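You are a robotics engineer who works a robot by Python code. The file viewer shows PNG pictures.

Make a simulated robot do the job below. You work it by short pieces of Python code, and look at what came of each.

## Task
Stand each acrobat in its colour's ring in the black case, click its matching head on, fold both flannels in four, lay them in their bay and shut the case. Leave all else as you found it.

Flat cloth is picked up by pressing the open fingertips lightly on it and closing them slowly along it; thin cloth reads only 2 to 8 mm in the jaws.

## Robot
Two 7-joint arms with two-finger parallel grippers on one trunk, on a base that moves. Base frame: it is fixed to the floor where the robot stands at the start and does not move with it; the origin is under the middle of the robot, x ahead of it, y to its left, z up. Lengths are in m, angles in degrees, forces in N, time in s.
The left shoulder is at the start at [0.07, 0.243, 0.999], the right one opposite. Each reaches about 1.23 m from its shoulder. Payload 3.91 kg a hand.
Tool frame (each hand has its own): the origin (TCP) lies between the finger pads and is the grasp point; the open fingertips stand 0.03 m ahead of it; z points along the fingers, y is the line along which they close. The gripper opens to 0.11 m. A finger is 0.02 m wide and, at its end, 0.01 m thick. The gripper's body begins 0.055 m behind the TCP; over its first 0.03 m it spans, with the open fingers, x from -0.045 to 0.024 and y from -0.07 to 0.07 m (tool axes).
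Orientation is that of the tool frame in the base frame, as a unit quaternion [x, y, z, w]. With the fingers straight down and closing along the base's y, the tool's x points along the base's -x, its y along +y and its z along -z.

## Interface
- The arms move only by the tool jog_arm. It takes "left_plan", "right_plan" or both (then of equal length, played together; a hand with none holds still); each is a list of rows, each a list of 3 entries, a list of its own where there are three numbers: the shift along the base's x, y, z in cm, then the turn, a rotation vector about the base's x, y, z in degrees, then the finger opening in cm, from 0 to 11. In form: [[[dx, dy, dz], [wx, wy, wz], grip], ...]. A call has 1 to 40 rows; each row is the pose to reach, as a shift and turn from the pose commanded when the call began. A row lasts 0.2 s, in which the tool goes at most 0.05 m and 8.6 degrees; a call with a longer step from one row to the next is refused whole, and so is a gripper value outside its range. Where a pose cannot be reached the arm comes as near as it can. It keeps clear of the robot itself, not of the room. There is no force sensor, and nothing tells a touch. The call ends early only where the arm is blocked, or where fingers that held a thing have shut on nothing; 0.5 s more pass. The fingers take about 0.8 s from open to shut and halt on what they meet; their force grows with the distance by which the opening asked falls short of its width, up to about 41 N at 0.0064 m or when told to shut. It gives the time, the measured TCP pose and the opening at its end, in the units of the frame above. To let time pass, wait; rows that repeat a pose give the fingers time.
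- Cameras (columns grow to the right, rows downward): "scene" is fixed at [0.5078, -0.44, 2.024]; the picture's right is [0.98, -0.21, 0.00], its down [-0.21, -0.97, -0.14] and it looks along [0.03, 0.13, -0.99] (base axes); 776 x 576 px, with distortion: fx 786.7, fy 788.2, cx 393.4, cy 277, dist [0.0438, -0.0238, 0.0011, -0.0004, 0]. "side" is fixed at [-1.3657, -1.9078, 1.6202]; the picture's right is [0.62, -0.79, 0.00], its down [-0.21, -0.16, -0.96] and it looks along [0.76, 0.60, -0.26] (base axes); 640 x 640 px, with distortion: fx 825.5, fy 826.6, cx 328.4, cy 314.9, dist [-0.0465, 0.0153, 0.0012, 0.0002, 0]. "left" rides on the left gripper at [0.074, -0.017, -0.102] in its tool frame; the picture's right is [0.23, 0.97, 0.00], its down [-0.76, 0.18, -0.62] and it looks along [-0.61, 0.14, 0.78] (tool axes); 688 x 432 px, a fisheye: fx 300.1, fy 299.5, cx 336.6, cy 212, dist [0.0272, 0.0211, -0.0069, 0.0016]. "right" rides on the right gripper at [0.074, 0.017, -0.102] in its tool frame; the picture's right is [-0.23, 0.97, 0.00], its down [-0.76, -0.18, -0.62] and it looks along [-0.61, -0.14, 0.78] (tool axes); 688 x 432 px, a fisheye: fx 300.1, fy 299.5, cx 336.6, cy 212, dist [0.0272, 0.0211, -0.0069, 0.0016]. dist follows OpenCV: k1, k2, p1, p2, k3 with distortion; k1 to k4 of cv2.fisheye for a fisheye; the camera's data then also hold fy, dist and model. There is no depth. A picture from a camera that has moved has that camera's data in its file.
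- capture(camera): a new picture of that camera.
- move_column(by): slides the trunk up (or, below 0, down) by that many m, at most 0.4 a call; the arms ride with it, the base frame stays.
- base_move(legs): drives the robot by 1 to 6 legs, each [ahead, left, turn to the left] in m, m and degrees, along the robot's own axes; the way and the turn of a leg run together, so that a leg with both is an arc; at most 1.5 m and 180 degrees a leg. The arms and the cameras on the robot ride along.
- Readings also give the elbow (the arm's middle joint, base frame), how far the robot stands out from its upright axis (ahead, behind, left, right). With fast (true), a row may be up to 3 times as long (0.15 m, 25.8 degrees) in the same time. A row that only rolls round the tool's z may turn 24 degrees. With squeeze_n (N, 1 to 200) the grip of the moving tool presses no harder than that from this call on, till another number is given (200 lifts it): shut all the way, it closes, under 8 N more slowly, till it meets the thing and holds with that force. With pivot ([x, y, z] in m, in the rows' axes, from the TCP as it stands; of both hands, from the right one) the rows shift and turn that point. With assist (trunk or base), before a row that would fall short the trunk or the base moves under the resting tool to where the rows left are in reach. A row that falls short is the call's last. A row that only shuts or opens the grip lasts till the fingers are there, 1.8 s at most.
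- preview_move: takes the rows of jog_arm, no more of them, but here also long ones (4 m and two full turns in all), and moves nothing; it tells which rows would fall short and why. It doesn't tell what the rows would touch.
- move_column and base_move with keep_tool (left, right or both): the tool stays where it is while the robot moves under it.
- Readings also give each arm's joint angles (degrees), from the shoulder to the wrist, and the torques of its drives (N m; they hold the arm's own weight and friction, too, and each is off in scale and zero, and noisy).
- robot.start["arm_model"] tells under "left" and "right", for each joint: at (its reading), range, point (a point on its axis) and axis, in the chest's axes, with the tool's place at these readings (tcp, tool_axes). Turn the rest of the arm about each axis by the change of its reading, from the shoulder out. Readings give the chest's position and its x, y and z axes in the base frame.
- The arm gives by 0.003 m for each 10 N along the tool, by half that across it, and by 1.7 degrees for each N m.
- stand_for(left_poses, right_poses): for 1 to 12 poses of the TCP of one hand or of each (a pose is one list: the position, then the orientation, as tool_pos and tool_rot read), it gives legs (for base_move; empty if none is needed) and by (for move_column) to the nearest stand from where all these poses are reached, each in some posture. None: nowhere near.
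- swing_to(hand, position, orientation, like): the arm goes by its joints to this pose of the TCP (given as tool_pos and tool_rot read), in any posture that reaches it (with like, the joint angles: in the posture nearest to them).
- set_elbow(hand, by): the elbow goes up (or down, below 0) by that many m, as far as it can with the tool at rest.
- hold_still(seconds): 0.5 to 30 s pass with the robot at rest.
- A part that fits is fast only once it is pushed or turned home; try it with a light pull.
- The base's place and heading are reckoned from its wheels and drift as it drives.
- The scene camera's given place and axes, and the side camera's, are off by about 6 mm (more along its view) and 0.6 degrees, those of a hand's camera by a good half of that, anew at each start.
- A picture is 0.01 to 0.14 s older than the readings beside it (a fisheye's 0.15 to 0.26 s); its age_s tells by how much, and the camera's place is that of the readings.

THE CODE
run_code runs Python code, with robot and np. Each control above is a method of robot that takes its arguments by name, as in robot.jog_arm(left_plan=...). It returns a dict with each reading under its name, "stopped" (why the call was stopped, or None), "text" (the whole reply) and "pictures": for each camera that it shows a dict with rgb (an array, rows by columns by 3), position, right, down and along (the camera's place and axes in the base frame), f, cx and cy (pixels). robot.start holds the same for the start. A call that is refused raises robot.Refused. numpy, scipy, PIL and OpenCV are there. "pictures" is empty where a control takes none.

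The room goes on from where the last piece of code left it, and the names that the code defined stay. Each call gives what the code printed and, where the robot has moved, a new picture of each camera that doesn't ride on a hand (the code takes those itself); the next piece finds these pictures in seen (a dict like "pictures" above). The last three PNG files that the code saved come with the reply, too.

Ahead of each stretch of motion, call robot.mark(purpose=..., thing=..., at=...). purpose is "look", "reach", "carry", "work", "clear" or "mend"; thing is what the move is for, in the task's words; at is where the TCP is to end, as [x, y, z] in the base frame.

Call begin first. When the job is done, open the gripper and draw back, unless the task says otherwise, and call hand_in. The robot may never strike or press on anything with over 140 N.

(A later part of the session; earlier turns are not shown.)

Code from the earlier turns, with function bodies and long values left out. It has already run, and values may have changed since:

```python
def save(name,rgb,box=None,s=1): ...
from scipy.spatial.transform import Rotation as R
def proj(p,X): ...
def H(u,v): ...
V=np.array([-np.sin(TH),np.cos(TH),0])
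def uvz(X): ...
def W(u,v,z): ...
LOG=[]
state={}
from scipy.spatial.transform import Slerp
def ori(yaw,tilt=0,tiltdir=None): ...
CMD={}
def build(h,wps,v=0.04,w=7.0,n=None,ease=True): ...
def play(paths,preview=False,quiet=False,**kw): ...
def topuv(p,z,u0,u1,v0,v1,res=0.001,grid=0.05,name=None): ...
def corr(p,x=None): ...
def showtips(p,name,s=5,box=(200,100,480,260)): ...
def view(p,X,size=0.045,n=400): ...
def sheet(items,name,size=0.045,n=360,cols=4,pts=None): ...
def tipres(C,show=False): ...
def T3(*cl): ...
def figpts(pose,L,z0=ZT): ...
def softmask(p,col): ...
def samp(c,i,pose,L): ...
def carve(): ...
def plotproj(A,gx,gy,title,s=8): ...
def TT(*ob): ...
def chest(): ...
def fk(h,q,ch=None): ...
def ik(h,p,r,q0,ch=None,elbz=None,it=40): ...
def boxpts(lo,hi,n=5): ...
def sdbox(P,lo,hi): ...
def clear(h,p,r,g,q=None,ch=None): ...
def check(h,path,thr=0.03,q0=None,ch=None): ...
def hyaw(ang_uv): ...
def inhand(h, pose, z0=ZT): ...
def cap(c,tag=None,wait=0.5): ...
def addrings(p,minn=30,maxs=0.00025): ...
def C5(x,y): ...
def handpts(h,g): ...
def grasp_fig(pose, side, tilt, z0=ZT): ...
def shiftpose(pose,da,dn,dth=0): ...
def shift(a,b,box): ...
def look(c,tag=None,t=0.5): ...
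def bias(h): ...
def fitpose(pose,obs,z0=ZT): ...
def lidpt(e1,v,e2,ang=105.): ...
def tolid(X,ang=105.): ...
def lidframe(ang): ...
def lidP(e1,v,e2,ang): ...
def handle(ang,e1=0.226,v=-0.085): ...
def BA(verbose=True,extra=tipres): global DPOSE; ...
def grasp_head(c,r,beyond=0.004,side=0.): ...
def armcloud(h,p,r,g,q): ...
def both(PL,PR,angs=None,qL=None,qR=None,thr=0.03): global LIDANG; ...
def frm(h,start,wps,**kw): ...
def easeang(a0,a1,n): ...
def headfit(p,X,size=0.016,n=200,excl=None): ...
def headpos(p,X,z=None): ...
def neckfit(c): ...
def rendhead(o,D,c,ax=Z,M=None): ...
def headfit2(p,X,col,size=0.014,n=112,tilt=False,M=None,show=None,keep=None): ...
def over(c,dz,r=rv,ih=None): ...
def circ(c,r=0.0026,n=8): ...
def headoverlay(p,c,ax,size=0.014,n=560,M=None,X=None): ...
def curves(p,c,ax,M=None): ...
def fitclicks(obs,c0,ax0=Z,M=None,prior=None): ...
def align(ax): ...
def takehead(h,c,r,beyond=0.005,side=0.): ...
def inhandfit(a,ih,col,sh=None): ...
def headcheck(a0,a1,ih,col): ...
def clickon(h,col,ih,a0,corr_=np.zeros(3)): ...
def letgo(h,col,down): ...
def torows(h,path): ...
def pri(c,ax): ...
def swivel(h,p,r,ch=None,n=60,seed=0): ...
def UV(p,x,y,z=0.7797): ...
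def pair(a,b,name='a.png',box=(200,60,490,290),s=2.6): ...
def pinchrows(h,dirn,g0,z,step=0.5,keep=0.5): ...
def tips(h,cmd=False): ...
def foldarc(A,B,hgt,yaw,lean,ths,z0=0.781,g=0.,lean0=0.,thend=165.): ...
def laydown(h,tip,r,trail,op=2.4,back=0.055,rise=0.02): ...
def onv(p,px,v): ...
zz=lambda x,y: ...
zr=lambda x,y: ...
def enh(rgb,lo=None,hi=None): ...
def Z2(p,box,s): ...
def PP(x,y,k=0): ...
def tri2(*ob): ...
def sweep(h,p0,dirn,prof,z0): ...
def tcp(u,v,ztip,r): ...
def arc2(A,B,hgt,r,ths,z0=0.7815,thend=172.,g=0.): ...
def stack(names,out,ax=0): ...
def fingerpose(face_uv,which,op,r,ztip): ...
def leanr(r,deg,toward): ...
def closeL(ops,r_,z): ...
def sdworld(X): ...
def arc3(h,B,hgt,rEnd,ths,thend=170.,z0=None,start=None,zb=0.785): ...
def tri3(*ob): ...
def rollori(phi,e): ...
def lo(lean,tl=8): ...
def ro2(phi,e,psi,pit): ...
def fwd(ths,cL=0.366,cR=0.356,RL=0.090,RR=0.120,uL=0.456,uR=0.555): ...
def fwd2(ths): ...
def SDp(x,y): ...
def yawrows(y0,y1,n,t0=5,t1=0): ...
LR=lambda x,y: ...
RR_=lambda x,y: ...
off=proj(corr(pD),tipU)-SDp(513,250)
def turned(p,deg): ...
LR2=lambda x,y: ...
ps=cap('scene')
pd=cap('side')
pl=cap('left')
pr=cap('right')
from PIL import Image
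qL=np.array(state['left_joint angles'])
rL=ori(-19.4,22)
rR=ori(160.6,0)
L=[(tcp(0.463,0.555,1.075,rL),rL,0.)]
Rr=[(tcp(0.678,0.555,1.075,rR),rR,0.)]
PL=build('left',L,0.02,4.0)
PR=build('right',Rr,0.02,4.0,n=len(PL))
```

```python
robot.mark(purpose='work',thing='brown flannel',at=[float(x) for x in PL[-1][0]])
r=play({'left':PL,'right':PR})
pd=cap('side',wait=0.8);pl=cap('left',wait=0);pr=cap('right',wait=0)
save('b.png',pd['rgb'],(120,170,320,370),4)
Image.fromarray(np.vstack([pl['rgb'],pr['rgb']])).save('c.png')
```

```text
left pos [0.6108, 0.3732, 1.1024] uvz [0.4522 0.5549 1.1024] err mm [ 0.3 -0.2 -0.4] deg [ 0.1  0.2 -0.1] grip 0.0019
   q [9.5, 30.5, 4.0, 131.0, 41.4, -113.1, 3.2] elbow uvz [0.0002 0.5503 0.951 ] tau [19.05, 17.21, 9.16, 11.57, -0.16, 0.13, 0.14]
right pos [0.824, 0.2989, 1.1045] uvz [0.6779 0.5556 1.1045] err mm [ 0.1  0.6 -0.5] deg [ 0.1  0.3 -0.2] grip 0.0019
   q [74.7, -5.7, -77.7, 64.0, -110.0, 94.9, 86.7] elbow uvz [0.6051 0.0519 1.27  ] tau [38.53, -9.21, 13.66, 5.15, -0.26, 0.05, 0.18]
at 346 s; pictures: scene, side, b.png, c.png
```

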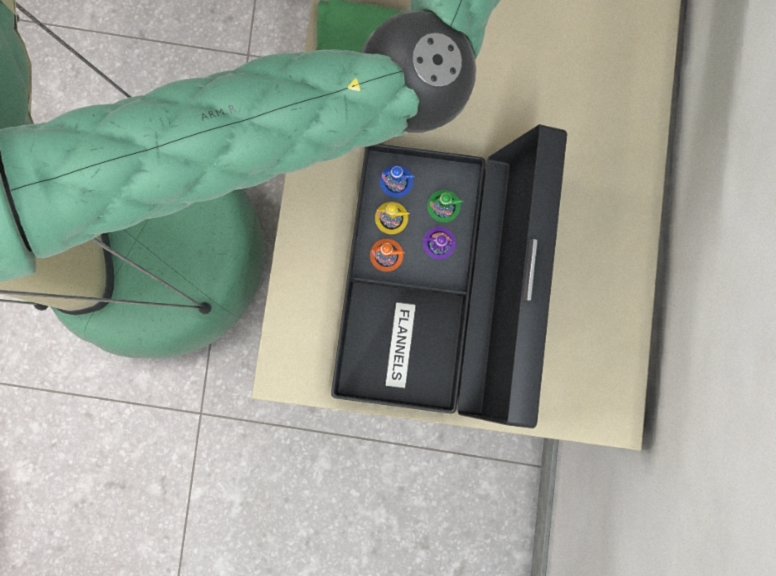

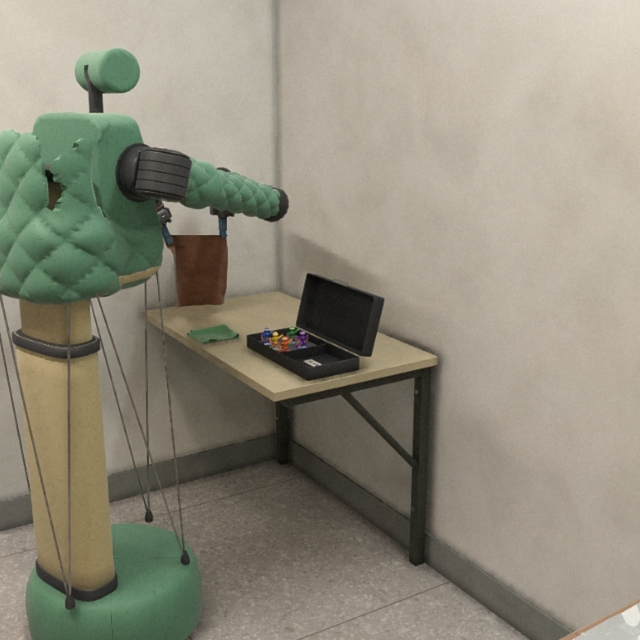

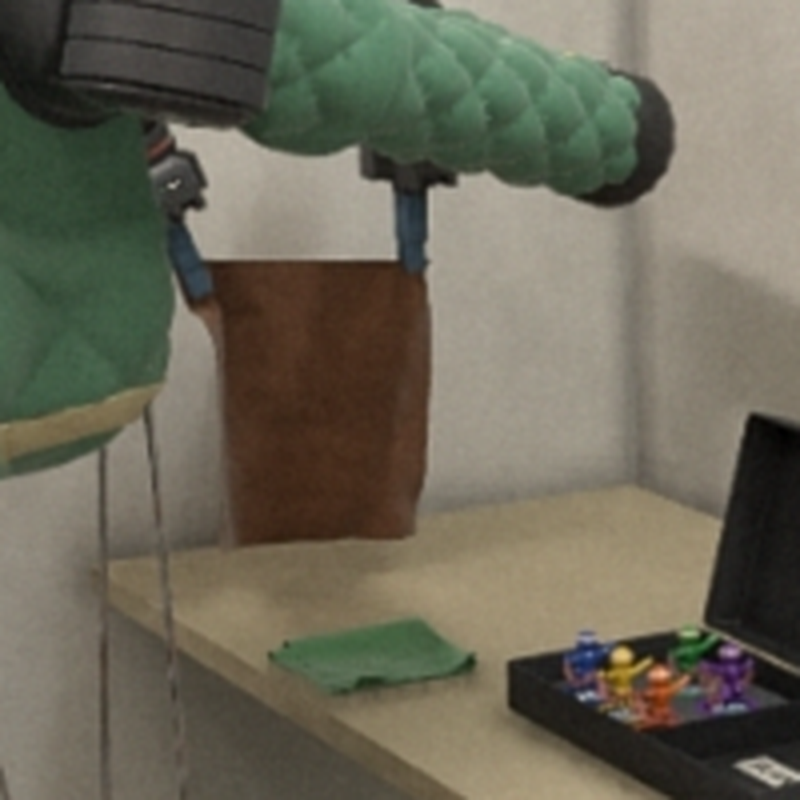

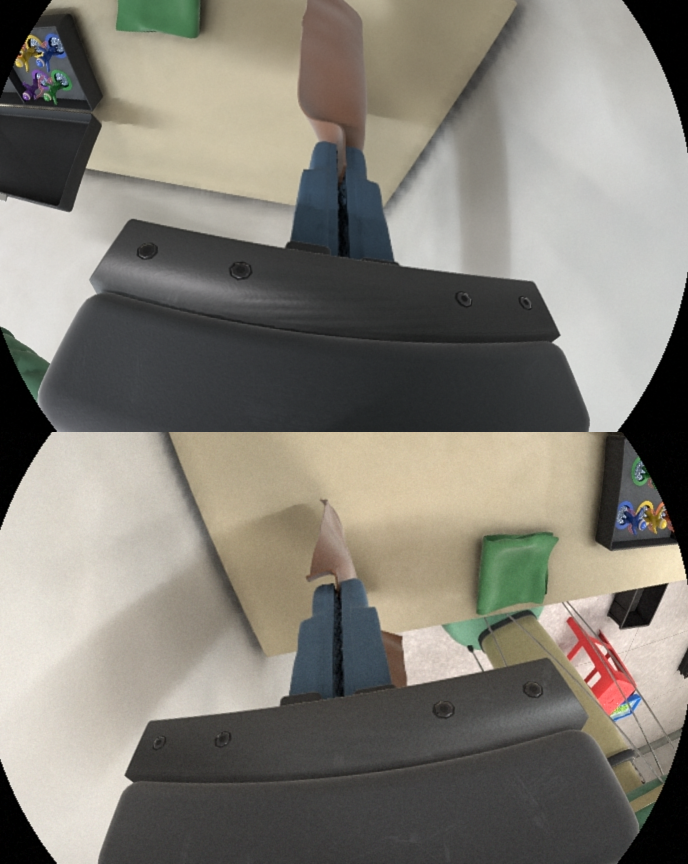

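```python
rL=ori(-19.4,10)
L=[(tcp(0.456,0.54,1.052,rL),rL,0.)];Rr=[(tcp(0.678,0.54,1.066,rR),rR,0.)]
PL=build('left',L,0.02,3.5);PR=build('right',Rr,0.02,4.0,n=len(PL))
both(PL,PR)
r=play({'left':PL,'right':PR},preview=True)
if 'every row' in r['text']:
    r=play({'left':PL,'right':PR})
    pd=cap('side',wait=0.8);pl=cap('left',wait=0);pr=cap('right',wait=0)
    save('b.png',pd['rgb'],(120,170,320,370),4)
    Image.fromarray(np.vstack([pl['rgb'],pr['rgb']])).save('c.png')
```

```text
5 rows ik err 0.0002 [  14.   40.   -9.  127.   49. -115.   15.] [  74.   -4.  -78.   66. -110.   94.   86.] elbows [0.0029 0.6302 1.0034] [0.6127 0.0444 1.2605] {'arms': (0.148, 4)}
every row is in reach
left pos [0.6047, 0.3599, 1.0809] uvz [0.4508 0.5403 1.0809] err mm [ 0.1  0.3 -0.6] deg [-0.2  0.3  0.1] grip 0.0019
   q [13.5, 39.7, -7.3, 128.0, 49.3, -115.7, 14.3] elbow uvz [-0.0019  0.6195  1.004 ] tau [20.12, 20.16, 12.03, 10.68, -0.17, 0.11, 0.16]
right pos [0.8188, 0.284, 1.0966] uvz [0.678  0.5398 1.0966] err mm [-0.1 -0.1  0.6] deg [ 0.   0.2 -0.2] grip 0.0019
   q [74.0, -3.8, -77.9, 66.8, -110.1, 94.9, 87.5] elbow uvz [0.6114 0.034  1.262 ] tau [37.45, -8.2, 13.77, 5.47, -0.18, 0.0, 0.05]
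at 348 s; pictures: scene, side, b.png, c.png
```

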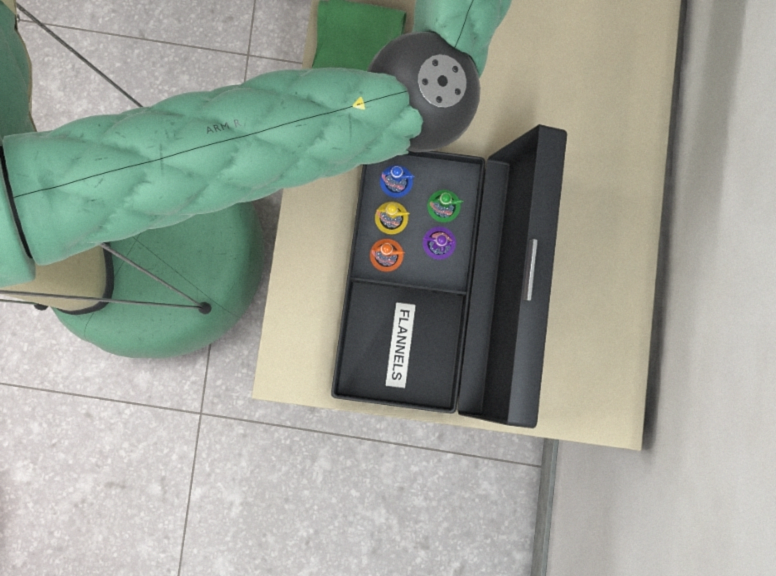

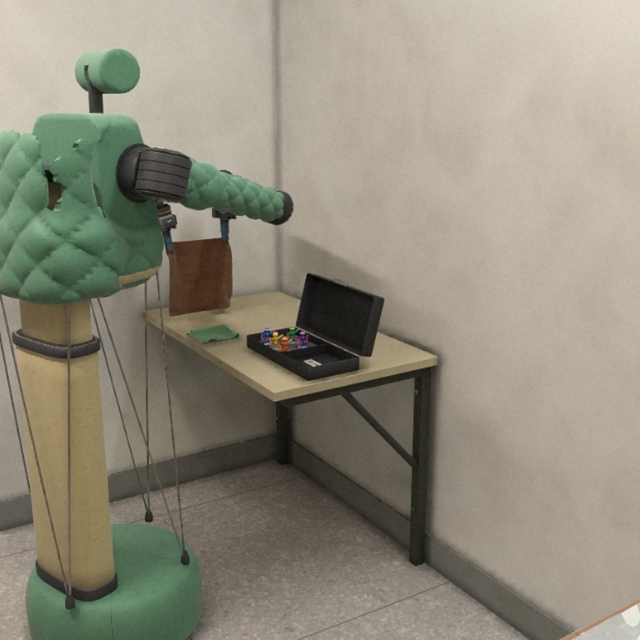

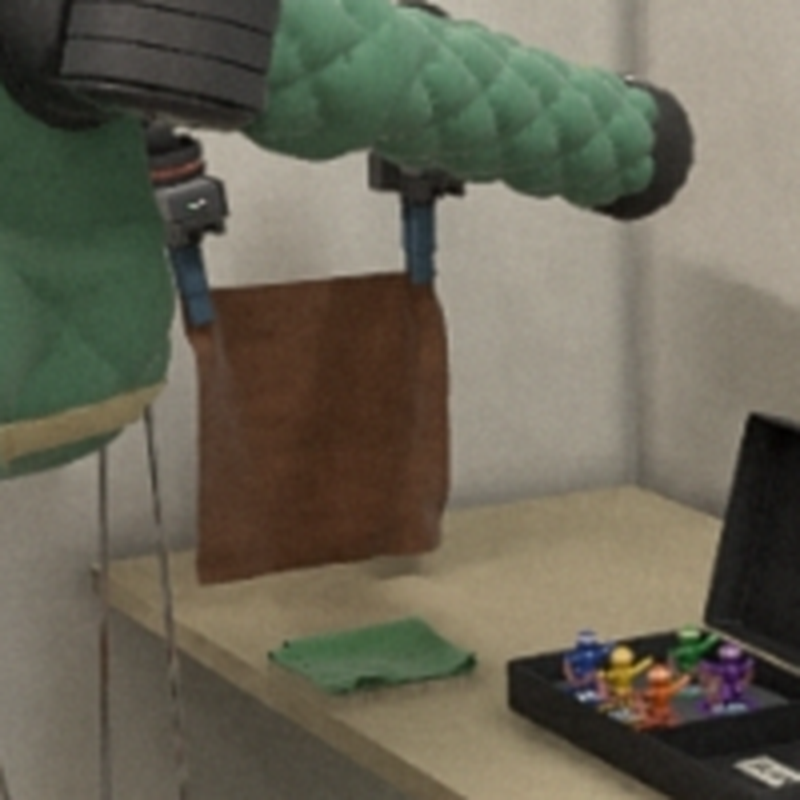

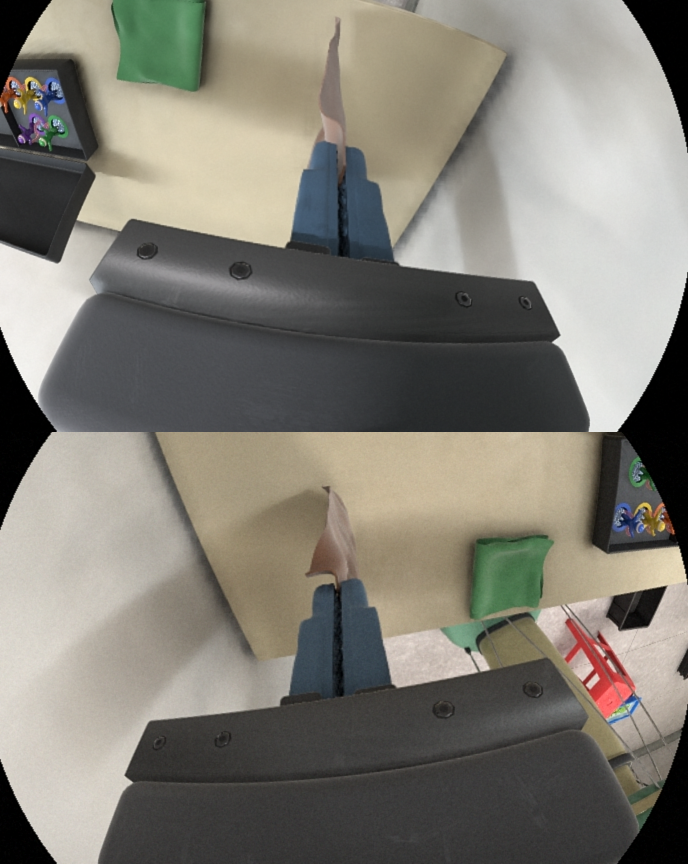

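```python
print(off)
def sd(x,y,box=(120,170),s=4): return np.array([box[0]+(x+0.5)/s-0.5,box[1]+(y+0.5)/s-0.5])
for h in('left','right'):
    t=tips(h);print(h,t)
    X=W(*t) if t[0]<0.75 and abs(t[1]-0.54)<0.01 else t
    px=proj(corr(pd),X);print(px,(np.ravel(px)-[120,170]+0.5)*4-0.5)
for sgn in (0,1,-1):
    print(sgn,tri2((pl,(337,17)),(pd,sd(200,584)+sgn*np.array(off))),tri2((pr,(324,55)),(pd,sd(440,547)+sgn*np.array(off))))
Image.fromarray(np.hstack([Z2(pl,(280,0,400,190),5),Z2(pr,(280,30,400,220),5)])).save('a.png')
save('b.png',pd['rgb'],(150,225,250,325),9)
```

```text
[3.9756 1.6476]
left [0.6095 0.3581 1.0513]
[173.4049 251.6087] [215.1197 327.9346]
right [0.8187 0.284  1.0666]
[228.4803 241.5526] [435.4212 287.7104]
0 (array([0.43  , 0.5287, 0.8179]), np.float64(4.0)) (array([0.6891, 0.5559, 0.8081]), np.float64(5.1))
1 (array([0.4378, 0.5269, 0.8092]), np.float64(0.7)) (array([0.6955, 0.5525, 0.8025]), np.float64(0.9))
-1 (array([0.4221, 0.5305, 0.8265]), np.float64(8.9)) (array([0.6827, 0.5592, 0.8137]), np.float64(11.3))
at 348 s; pictures: a.png, b.png
```

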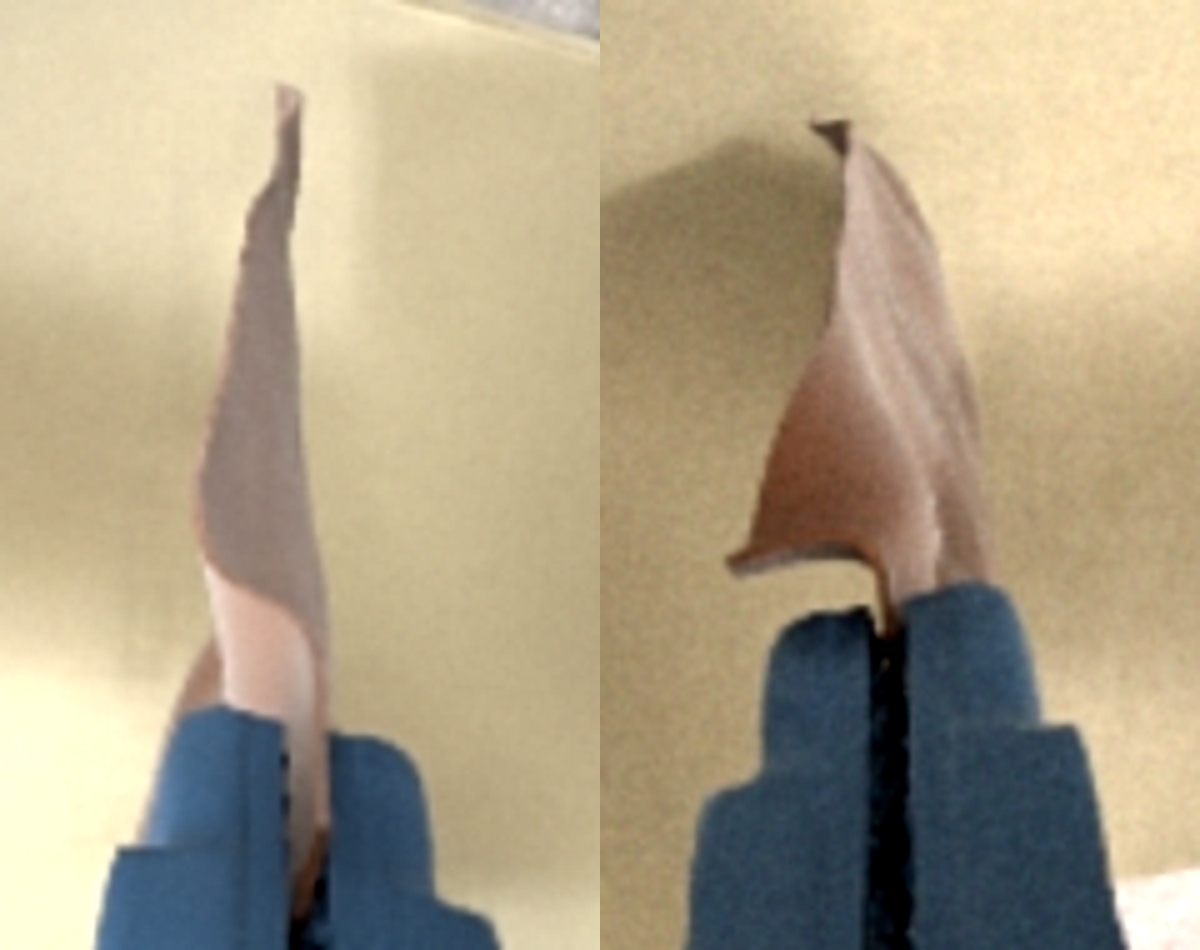

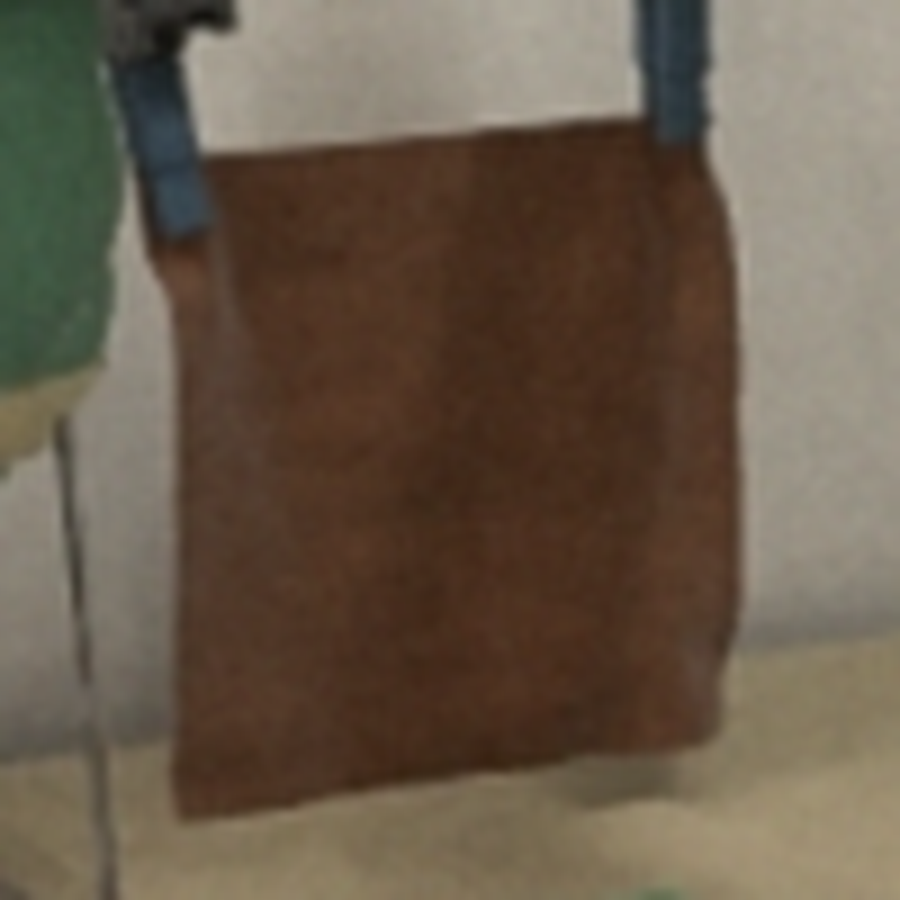

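```python
def hl(v,z,tl,lean=0,u=0.455):
    r=leanr(ori(-19.4,tl),lean,V);return (tcp(u,v,z,r),r,0.)
def hr(v,z,lean=0,u=0.678,tl=0):
    r=leanr(ori(160.6,tl),lean,V);return (tcp(u,v,z,r),r,0.)
prof=[(0.006,0.0),(0.016,0.002),(0.026,0.011),(0.038,0.025),(0.054,0.042),(0.073,0.061),(0.093,0.080),(0.113,0.099),(0.132,0.117),(0.149,0.133),(0.162,0.145),(0.168,0.150)]
PL=[hl(0.54-dv,1.050-dz,10-5*dz/0.168,u=0.456-0.002*dz/0.168) for dz,dv in prof]
PR=[hr(0.54-dv,1.066-dz) for dz,dv in prof]
qL,qR=both(PL,PR)
r=robot.preview_move(left_plan=torows('left',PL),right_plan=torows('right',PR));print(r['text'])
for lean in (25,35,45):
  for tl in (5,15):
    P2=frm('left',PL[-1],[hl(0.45,0.86,tl,lean/2),hl(0.5,0.79,tl,lean)])
    print(lean,tl,end=' ');check('left',P2,q0=qL)
for lean in (0,10,15,20):
    P2=frm('right',PR[-1],[hr(0.46,0.87,lean/2),hr(0.52,0.785,lean)])
    print(lean,end=' ');check('right',P2,q0=qR)
```

```text
12 rows ik err 0.0002 [   7.   31.  -26.  124.   31. -108.   20.] [  63.   12.  -83.   81. -116.   86.   88.] elbows [-0.0132  0.5375  0.9334] [ 0.6267 -0.1057  1.1651] {'arms': (0.132, 11)}
every row is in reach
25 5 left 6 rows; ik err 0.0000 end q [  2.  32. -10. 105.  57. -95.   1.] elbow [-0.0601  0.5444  0.9399] {'fing/table': (0.007, 5)}
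25 15 left 6 rows; ik err 0.0000 end q [ -3.  33.  -7. 108.  58. -84.   0.] elbow [-0.0985  0.5398  0.9427] {'fing/table': (0.005, 5)}
35 5 left 6 rows; ik err 0.0000 end q [  2.  31.  -6. 101.  66. -96.  -2.] elbow [-0.0549  0.5334  0.9329] {'fing/table': (0.006, 5)}
35 15 left 7 rows; ik err 0.0000 end q [ -3.  31.  -4. 104.  67. -86.  -3.] elbow [-0.0925  0.5265  0.9339] {'fing/table': (0.004, 6)}
45 5 left 8 rows; ik err 0.0000 end q [  2.  29.  -3.  96.  74. -99.  -5.] elbow [-0.0462  0.5209  0.9252] {'fing/table': (0.004, 7), 'body/table': (0.029, 7)}
45 15 left 8 rows; ik err 0.0000 end q [ -2.  29.  -1. 100.  75. -89.  -6.] elbow [-0.0832  0.5132  0.9251] {'fing/table': (0.003, 7), 'body/table': (0.025, 7)}
0 right 6 rows; ik err 0.0000 end q [  60.   -7.  -86.   50. -118.   77.   78.] elbow [0.5489 0.0549 1.1376] {'fing/table': (0.007, 5)}
10 right 6 rows; ik err 0.0000 end q [  61.  -14.  -88.   39. -117.   83.   76.] elbow [0.5236 0.1077 1.156 ] {'fing/table': (0.005, 5)}
15 right 6 rows; ik err 0.0001 end q [  62.  -18.  -90.   32. -117.   86.   73.] elbow [0.5023 0.1392 1.1652] {'fing/table': (0.004, 5)}
20 right 6 rows; ik err 0.0102 end q [  62.  -23.  -91.   21. -117.   88.   69.] elbow [0.4699 0.177  1.1754] {'fing/table': (0.004, 5)}
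at 348 s; pictures: scene, side
```

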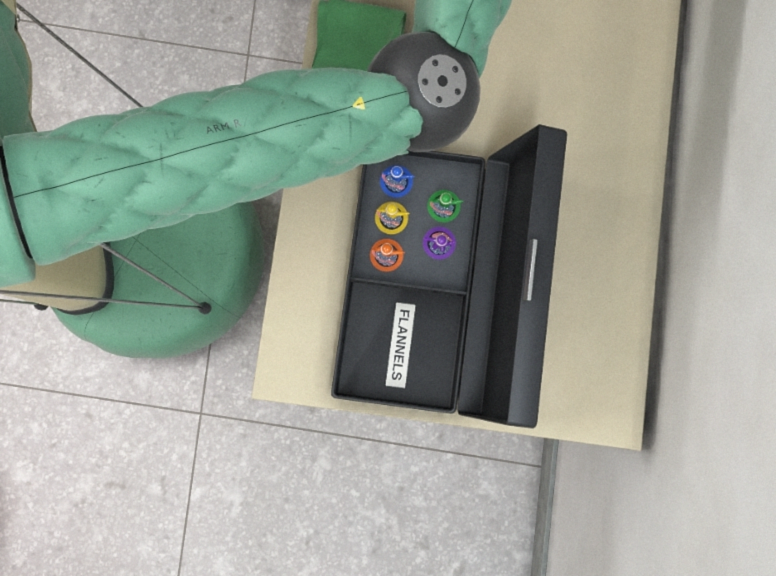

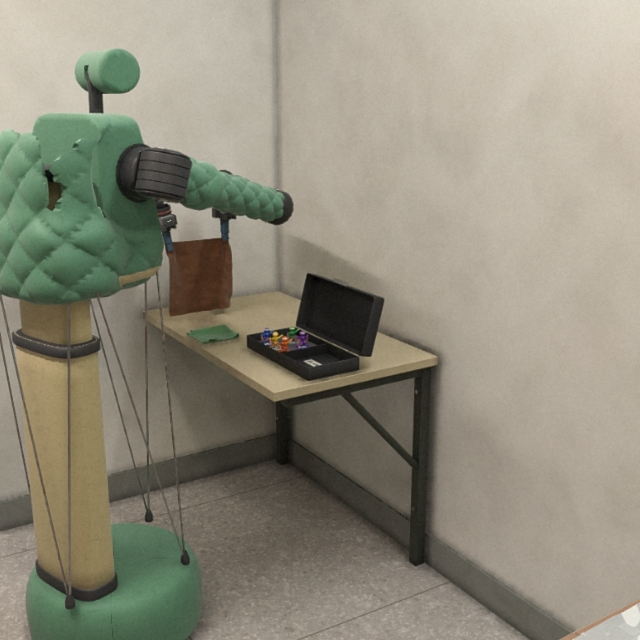

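```python
robot.mark(purpose='work',thing='brown flannel',at=[float(x) for x in PL[-1][0]])
r=play({'left':PL,'right':PR})
pd=cap('side',wait=0.8);pl=cap('left','b1l',wait=0);pr=cap('right','b1r',wait=0)
save('a.png',pd['rgb'],(140,240,290,360),6)
save('b.png',pl['rgb'],None,2);save('c.png',pr['rgb'],None,2)
```

```text
left pos [0.5553, 0.2177, 0.9115] uvz [0.4515 0.3898 0.9115] err mm [ 0.  -0.2 -0.4] deg [-0.4  0.2  0.2] grip 0.0019
   q [14.8, 42.2, -37.8, 124.9, 40.9, -99.8, 31.7] elbow uvz [-0.0023  0.6237  1.008 ] tau [19.57, 16.11, 12.65, 13.41, -0.06, 0.08, 0.0]
right pos [0.7686, 0.143, 0.9287] uvz [0.6775 0.3902 0.9287] err mm [-0.4  0.3  0.7] deg [ 0.1  0.3 -0.2] grip 0.0019
   q [63.4, 11.5, -83.2, 81.7, -116.1, 87.0, 88.8] elbow uvz [ 0.625  -0.1128  1.166 ] tau [34.48, -5.8, 13.74, 7.04, -0.29, -0.13, 0.28]
at 351 s; pictures: scene, side, a.png, b.png, c.png
```

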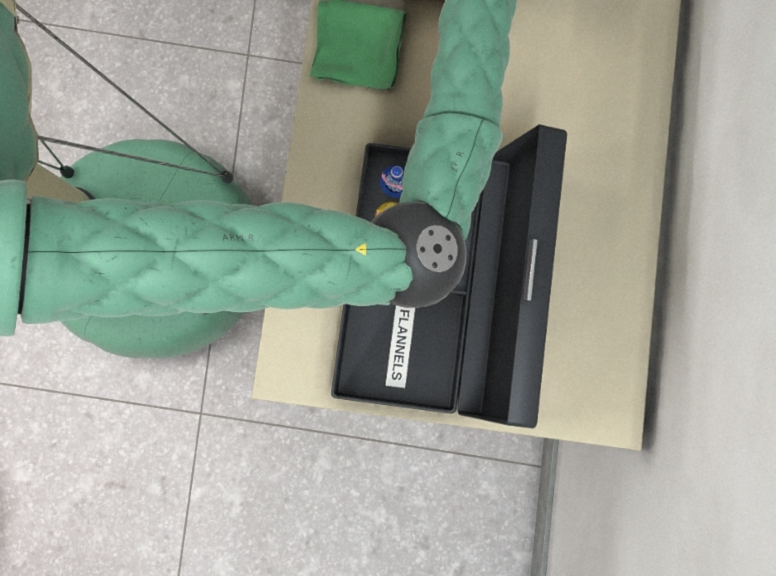

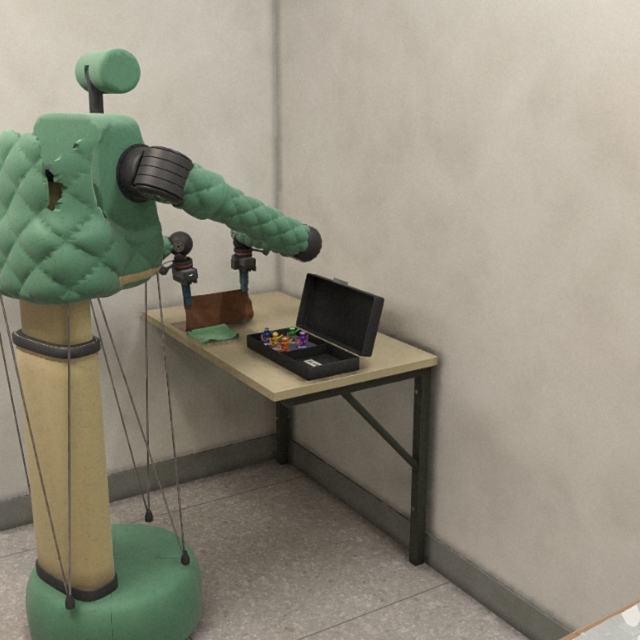

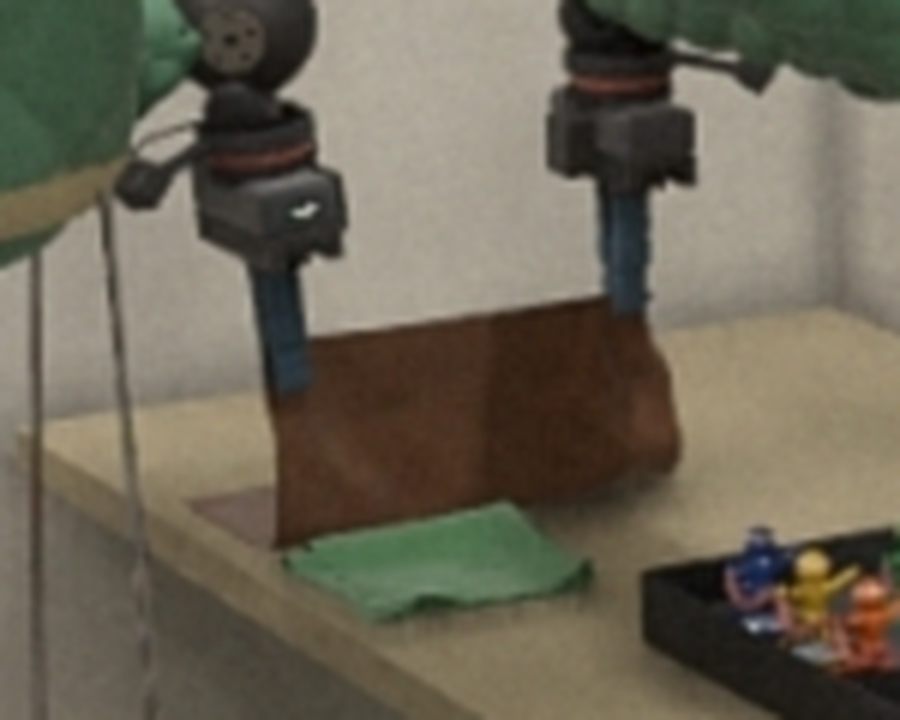

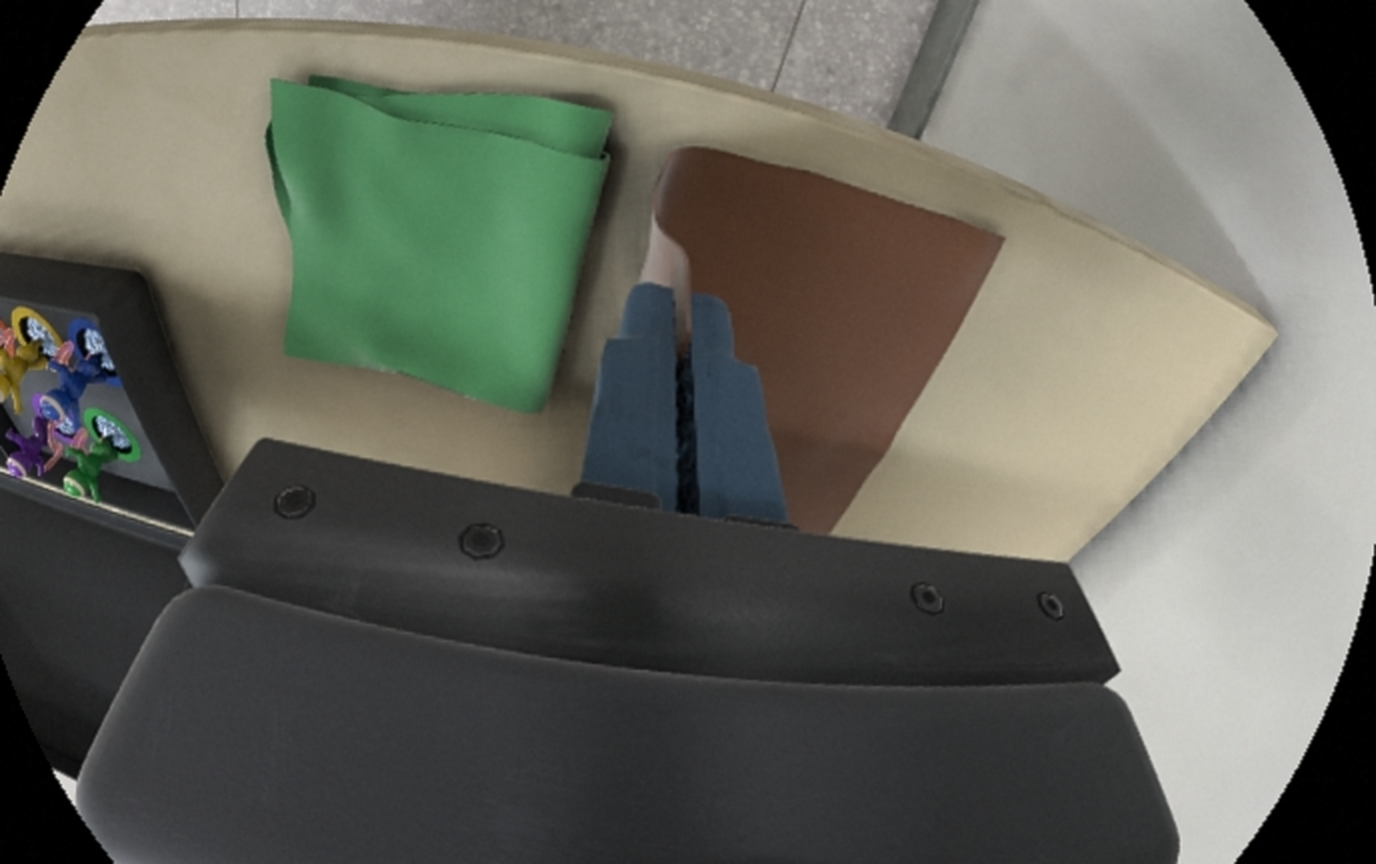

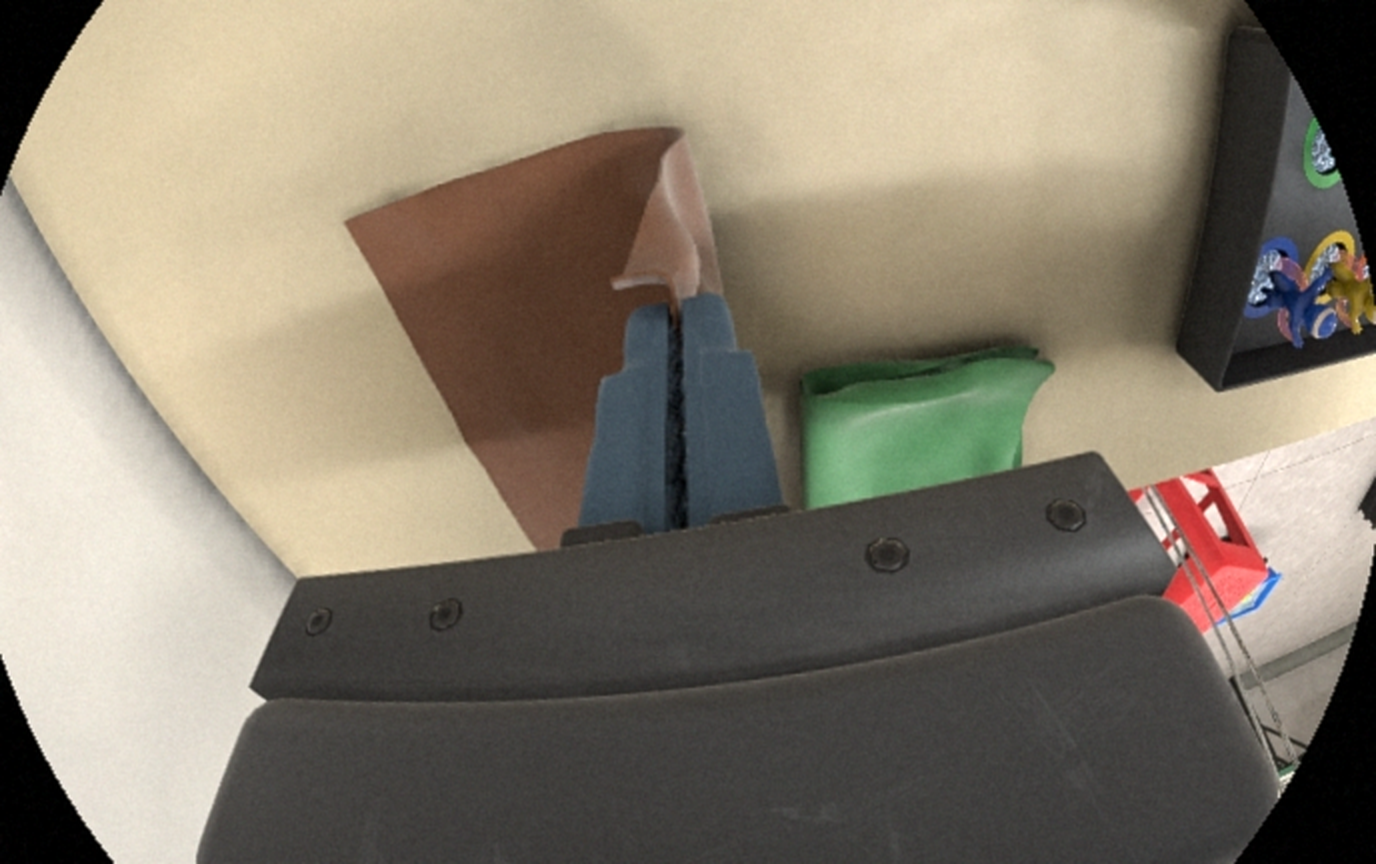

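```python
print('near corner',UV(pl,1005,238),'edge',UV(pl,880,460),UV(pl,832,533),'side',UV(pl,850,184),UV(pl,720,150))
print('far corner',UV(pr,345,221),'edge',UV(pr,465,440),UV(pr,537,548),'side',UV(pr,480,173),UV(pr,600,133))
print('green',UV(pl,612,113,0.783),UV(pl,542,412,0.786),UV(pl,271,79,0.787),UV(pl,285,354,0.787))
```

```text
near corner [0.436  0.5334 0.7797] edge [0.5804 0.5392 0.7797] [0.6518 0.541  0.7797] side [0.4366 0.4561 0.7797] [0.4377 0.4024 0.7797]
far corner [0.71   0.5407 0.7797] edge [0.5722 0.538  0.7797] [0.4739 0.533  0.7797] side [0.7093 0.4685 0.7797] [0.711  0.4139 0.7797]
green [0.4319 0.3597 0.783 ] [0.5856 0.3505 0.786 ] [0.4337 0.2208 0.787 ] [0.5781 0.2067 0.787 ]
at 351 s; pictures: none, as the robot has not moved
```

```python
pL=[(0.396,0.881,2),(0.410,0.876,6),(0.428,0.866,12),(0.446,0.854,18),(0.463,0.841,24),(0.478,0.828,30),(0.490,0.815,35),(0.497,0.805,38),(0.500,0.798,40)]
pR=[(0.397,0.897,0),(0.413,0.892,1),(0.435,0.881,2),(0.457,0.867,4),(0.478,0.853,5),(0.497,0.838,7),(0.512,0.823,8),(0.520,0.811,9),(0.523,0.803,10)]
PL=[hl(v,z,5,ln,u=0.454) for v,z,ln in pL];PR=[hr(v,z,ln,u=0.677) for v,z,ln in pR]
qL,qR=both(PL,PR)
r=robot.preview_move(left_plan=torows('left',PL),right_plan=torows('right',PR));print(r['text'])
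if 'every row' in r['text']:
    robot.mark(purpose='work',thing='brown flannel',at=[float(x) for x in PL[-1][0]])
    r=play({'left':PL,'right':PR})
    pd=cap('side',wait=0.8);pl=cap('left','b2l',wait=0);pr=cap('right','b2r',wait=0)
    save('a.png',pd['rgb'],(140,240,290,360),6)
    save('b.png',pl['rgb'],None,2);save('c.png',pr['rgb'],None,2)
```

```text
9 rows ik err 0.0002 [  6.  45. -21.  99.  83. -82.   0.] [  62.  -13.  -88.   41. -117.   85.   76.] elbows [-0.064   0.6321  1.0102] [0.5285 0.1051 1.163 ] {'l:fing/table': (0.013, 8), 'r:fing/table': (0.023, 8), 'arms': (0.131, 0)}
every row is in reach
left pos [0.5979, 0.3397, 0.8204] uvz [0.4511 0.519  0.8204] err mm [-0.3 -0.1 -0.5] deg [-0.1  0.3  0.1] grip 0.0019
   q [5.4, 44.6, -20.2, 100.0, 83.3, -82.4, 0.5] elbow uvz [-0.0697  0.6254  1.014 ] tau [18.41, 25.27, 14.14, 13.71, 0.54, -0.06, 0.25]
right pos [0.8138, 0.2727, 0.8324] uvz [0.677  0.5275 0.8324] err mm [-0.2 -0.6 -0.1] deg [ 0.3  0.2 -0.2] grip 0.0019
   q [62.6, -12.2, -88.0, 43.1, -116.5, 85.2, 77.9] elbow uvz [0.5333 0.0903 1.164 ] tau [35.54, -17.47, 10.07, 6.11, -0.16, 0.05, 0.13]
at 354 s; pictures: scene, side, a.png, b.png, c.png
```

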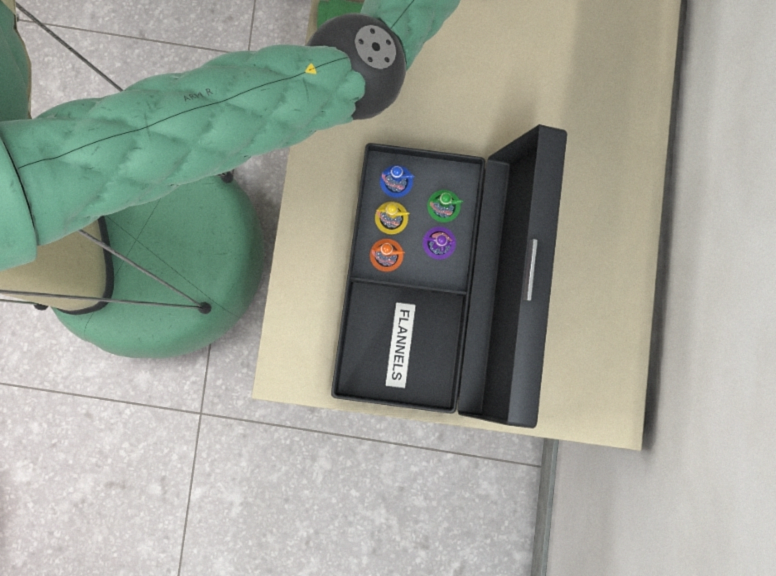

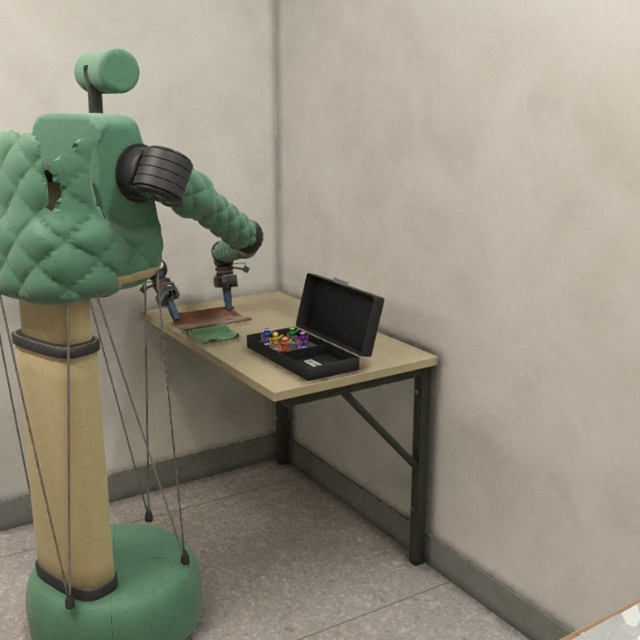

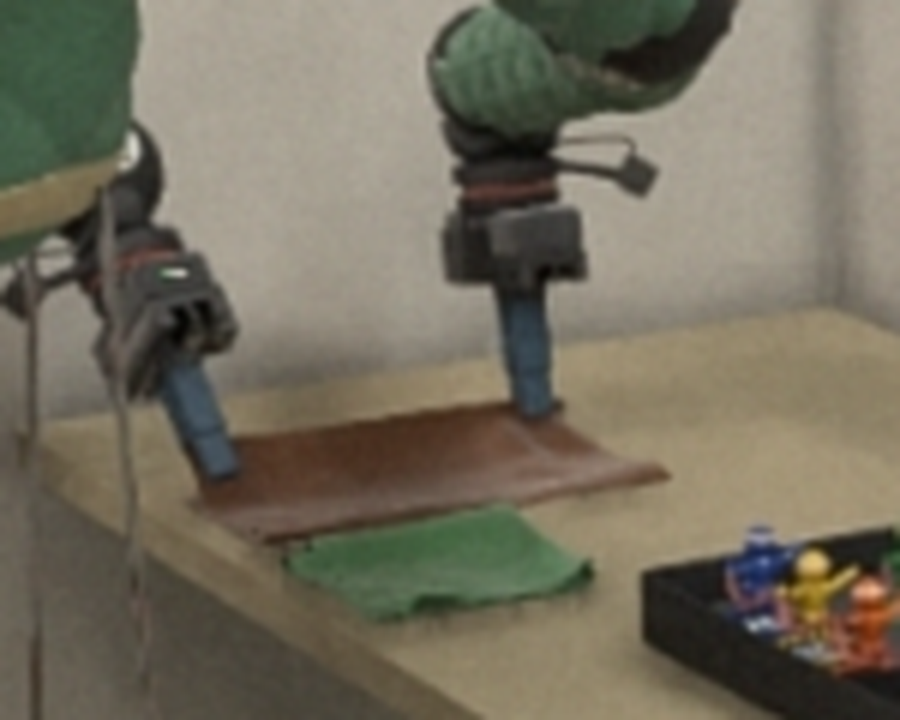

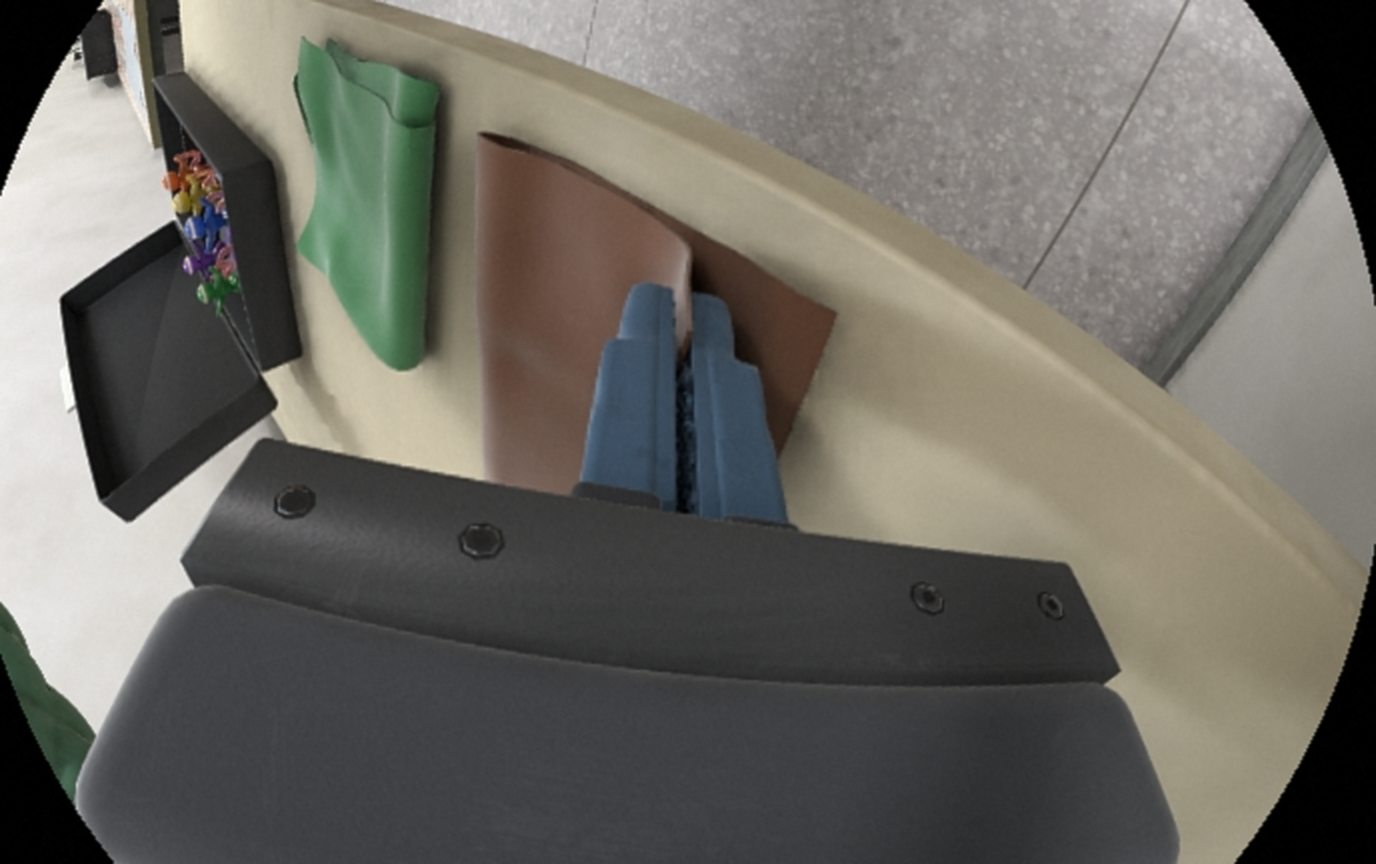

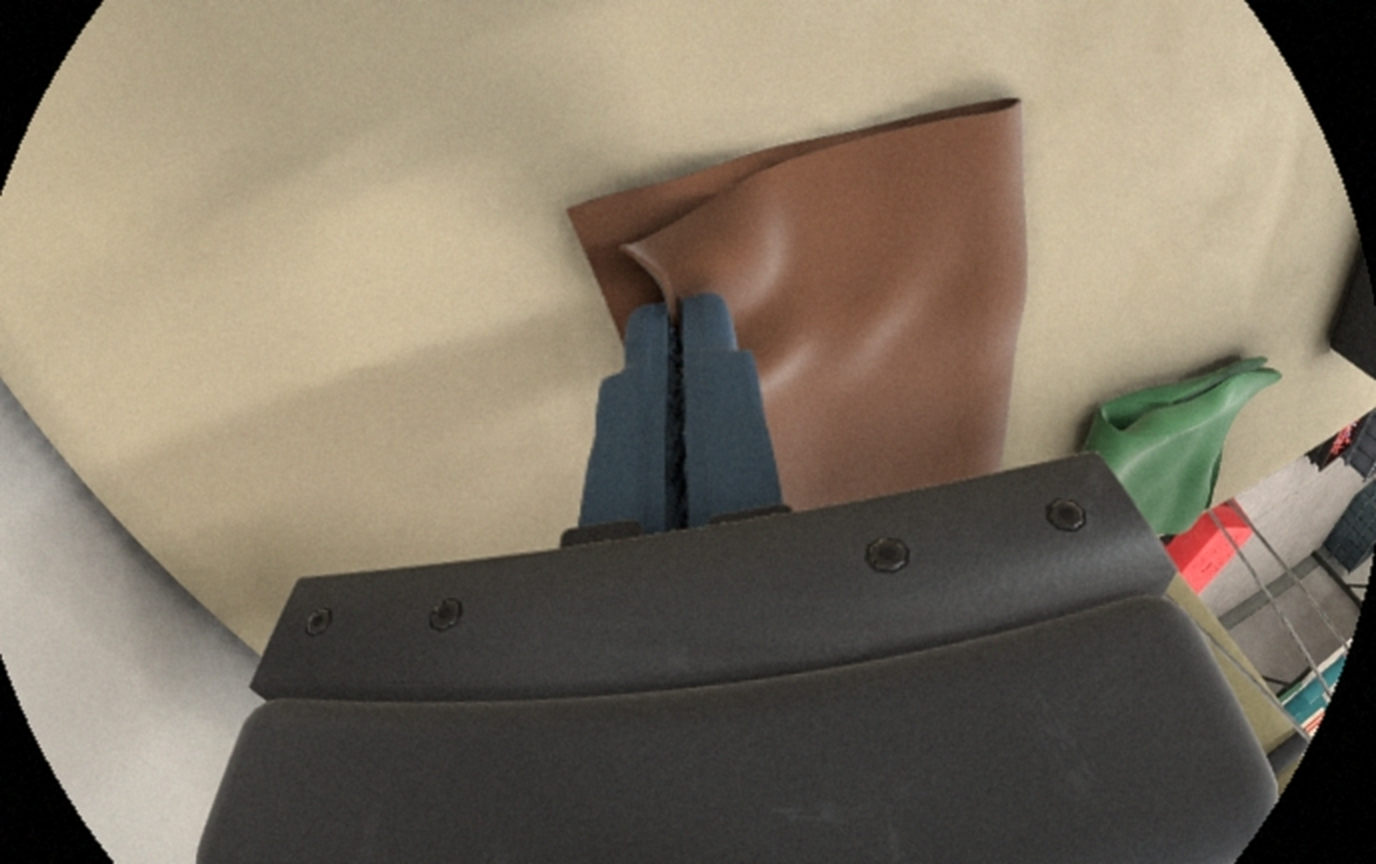

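```python
print('near corner',UV(pl,838,314),'crease',UV(pl,479,133,0.782),UV(pl,479,300,0.783),UV(pl,486,478,0.783))
print('far corner',UV(pr,567,209),'crease',UV(pr,1020,100,0.783),UV(pr,1027,290,0.783),UV(pr,1002,468,0.783))
for z in (0.795,0.80,0.805): print(z,UV(pr,621,246,z))
print(tri2((pr,H(1020,100)),(pd,sd(668,476,(140,240),6)+off)),tri2((pr,H(621,246)),(pd,sd(565,403,(140,240),6)+off)))
print(tri2((pl,H(479,133)),(pd,sd(258,541,(140,240),6)+off)))
```

```text
near corner [0.4356 0.5332 0.7797] crease [0.4421 0.39   0.782 ] [0.5099 0.3985 0.783 ] [0.6144 0.4069 0.783 ]
far corner [0.7095 0.5416 0.7797] crease [0.7127 0.4056 0.783 ] [0.6461 0.3999 0.783 ] [0.5596 0.4006 0.783 ]
0.795 [0.7005 0.5308 0.795 ]
0.8 [0.7023 0.5308 0.8   ]
0.805 [0.7041 0.5307 0.805 ]
(array([0.7129, 0.4063, 0.7839]), np.float64(0.0)) (array([0.7039, 0.5307, 0.8045]), np.float64(0.0))
(array([0.4367, 0.4005, 0.788 ]), np.float64(1.9))
at 354 s; pictures: none, as the robot has not moved
```

```python
import linecache
def lg(tag,cam): return [p for p in LOG if p.get('tag')==tag and p['cam']==cam][-1]
ims=[]
for tag in ('g-pre2','g-re2d','g-re2e'):
    p=lg(tag,'right');print(tag,uvz(p['tp']));ims.append(np.array(Image.fromarray(p['rgb']).crop((200,30,480,270)).resize((700,600),Image.BICUBIC)))
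Image.fromarray(np.hstack(ims)).save('a.png')
ims=[]
for tag in ('g-down2','g-pinch2','g-re2','g-re2b','g-re2c','g-re2e'):
    p=lg(tag,'left');print(tag,uvz(p['tp']));ims.append(np.array(Image.fromarray(p['rgb']).crop((240,50,440,230)).resize((600,540),Image.BICUBIC)))
Image.fromarray(np.vstack([np.hstack(ims[:3]),np.hstack(ims[3:])])).save('b.png')
topuv(corr(lg('g-re2d','right')),0.787,0.40,0.62,0.36,0.56,res=0.0003,grid=0.02,name='c.png')
```

```text
g-pre2 [0.5654 0.4852 0.8747]
g-re2d [0.5686 0.4833 0.838 ]
g-re2e [0.5478 0.4806 0.8114]
g-down2 [0.4542 0.4907 0.8131]
g-pinch2 [0.4545 0.4761 0.8132]
g-re2 [0.4584 0.4767 0.8121]
g-re2b [0.4584 0.4695 0.812 ]
g-re2c [0.4585 0.4578 0.8127]
g-re2e [0.4489 0.4574 0.8149]
at 354 s; pictures: b.png, c.png
```

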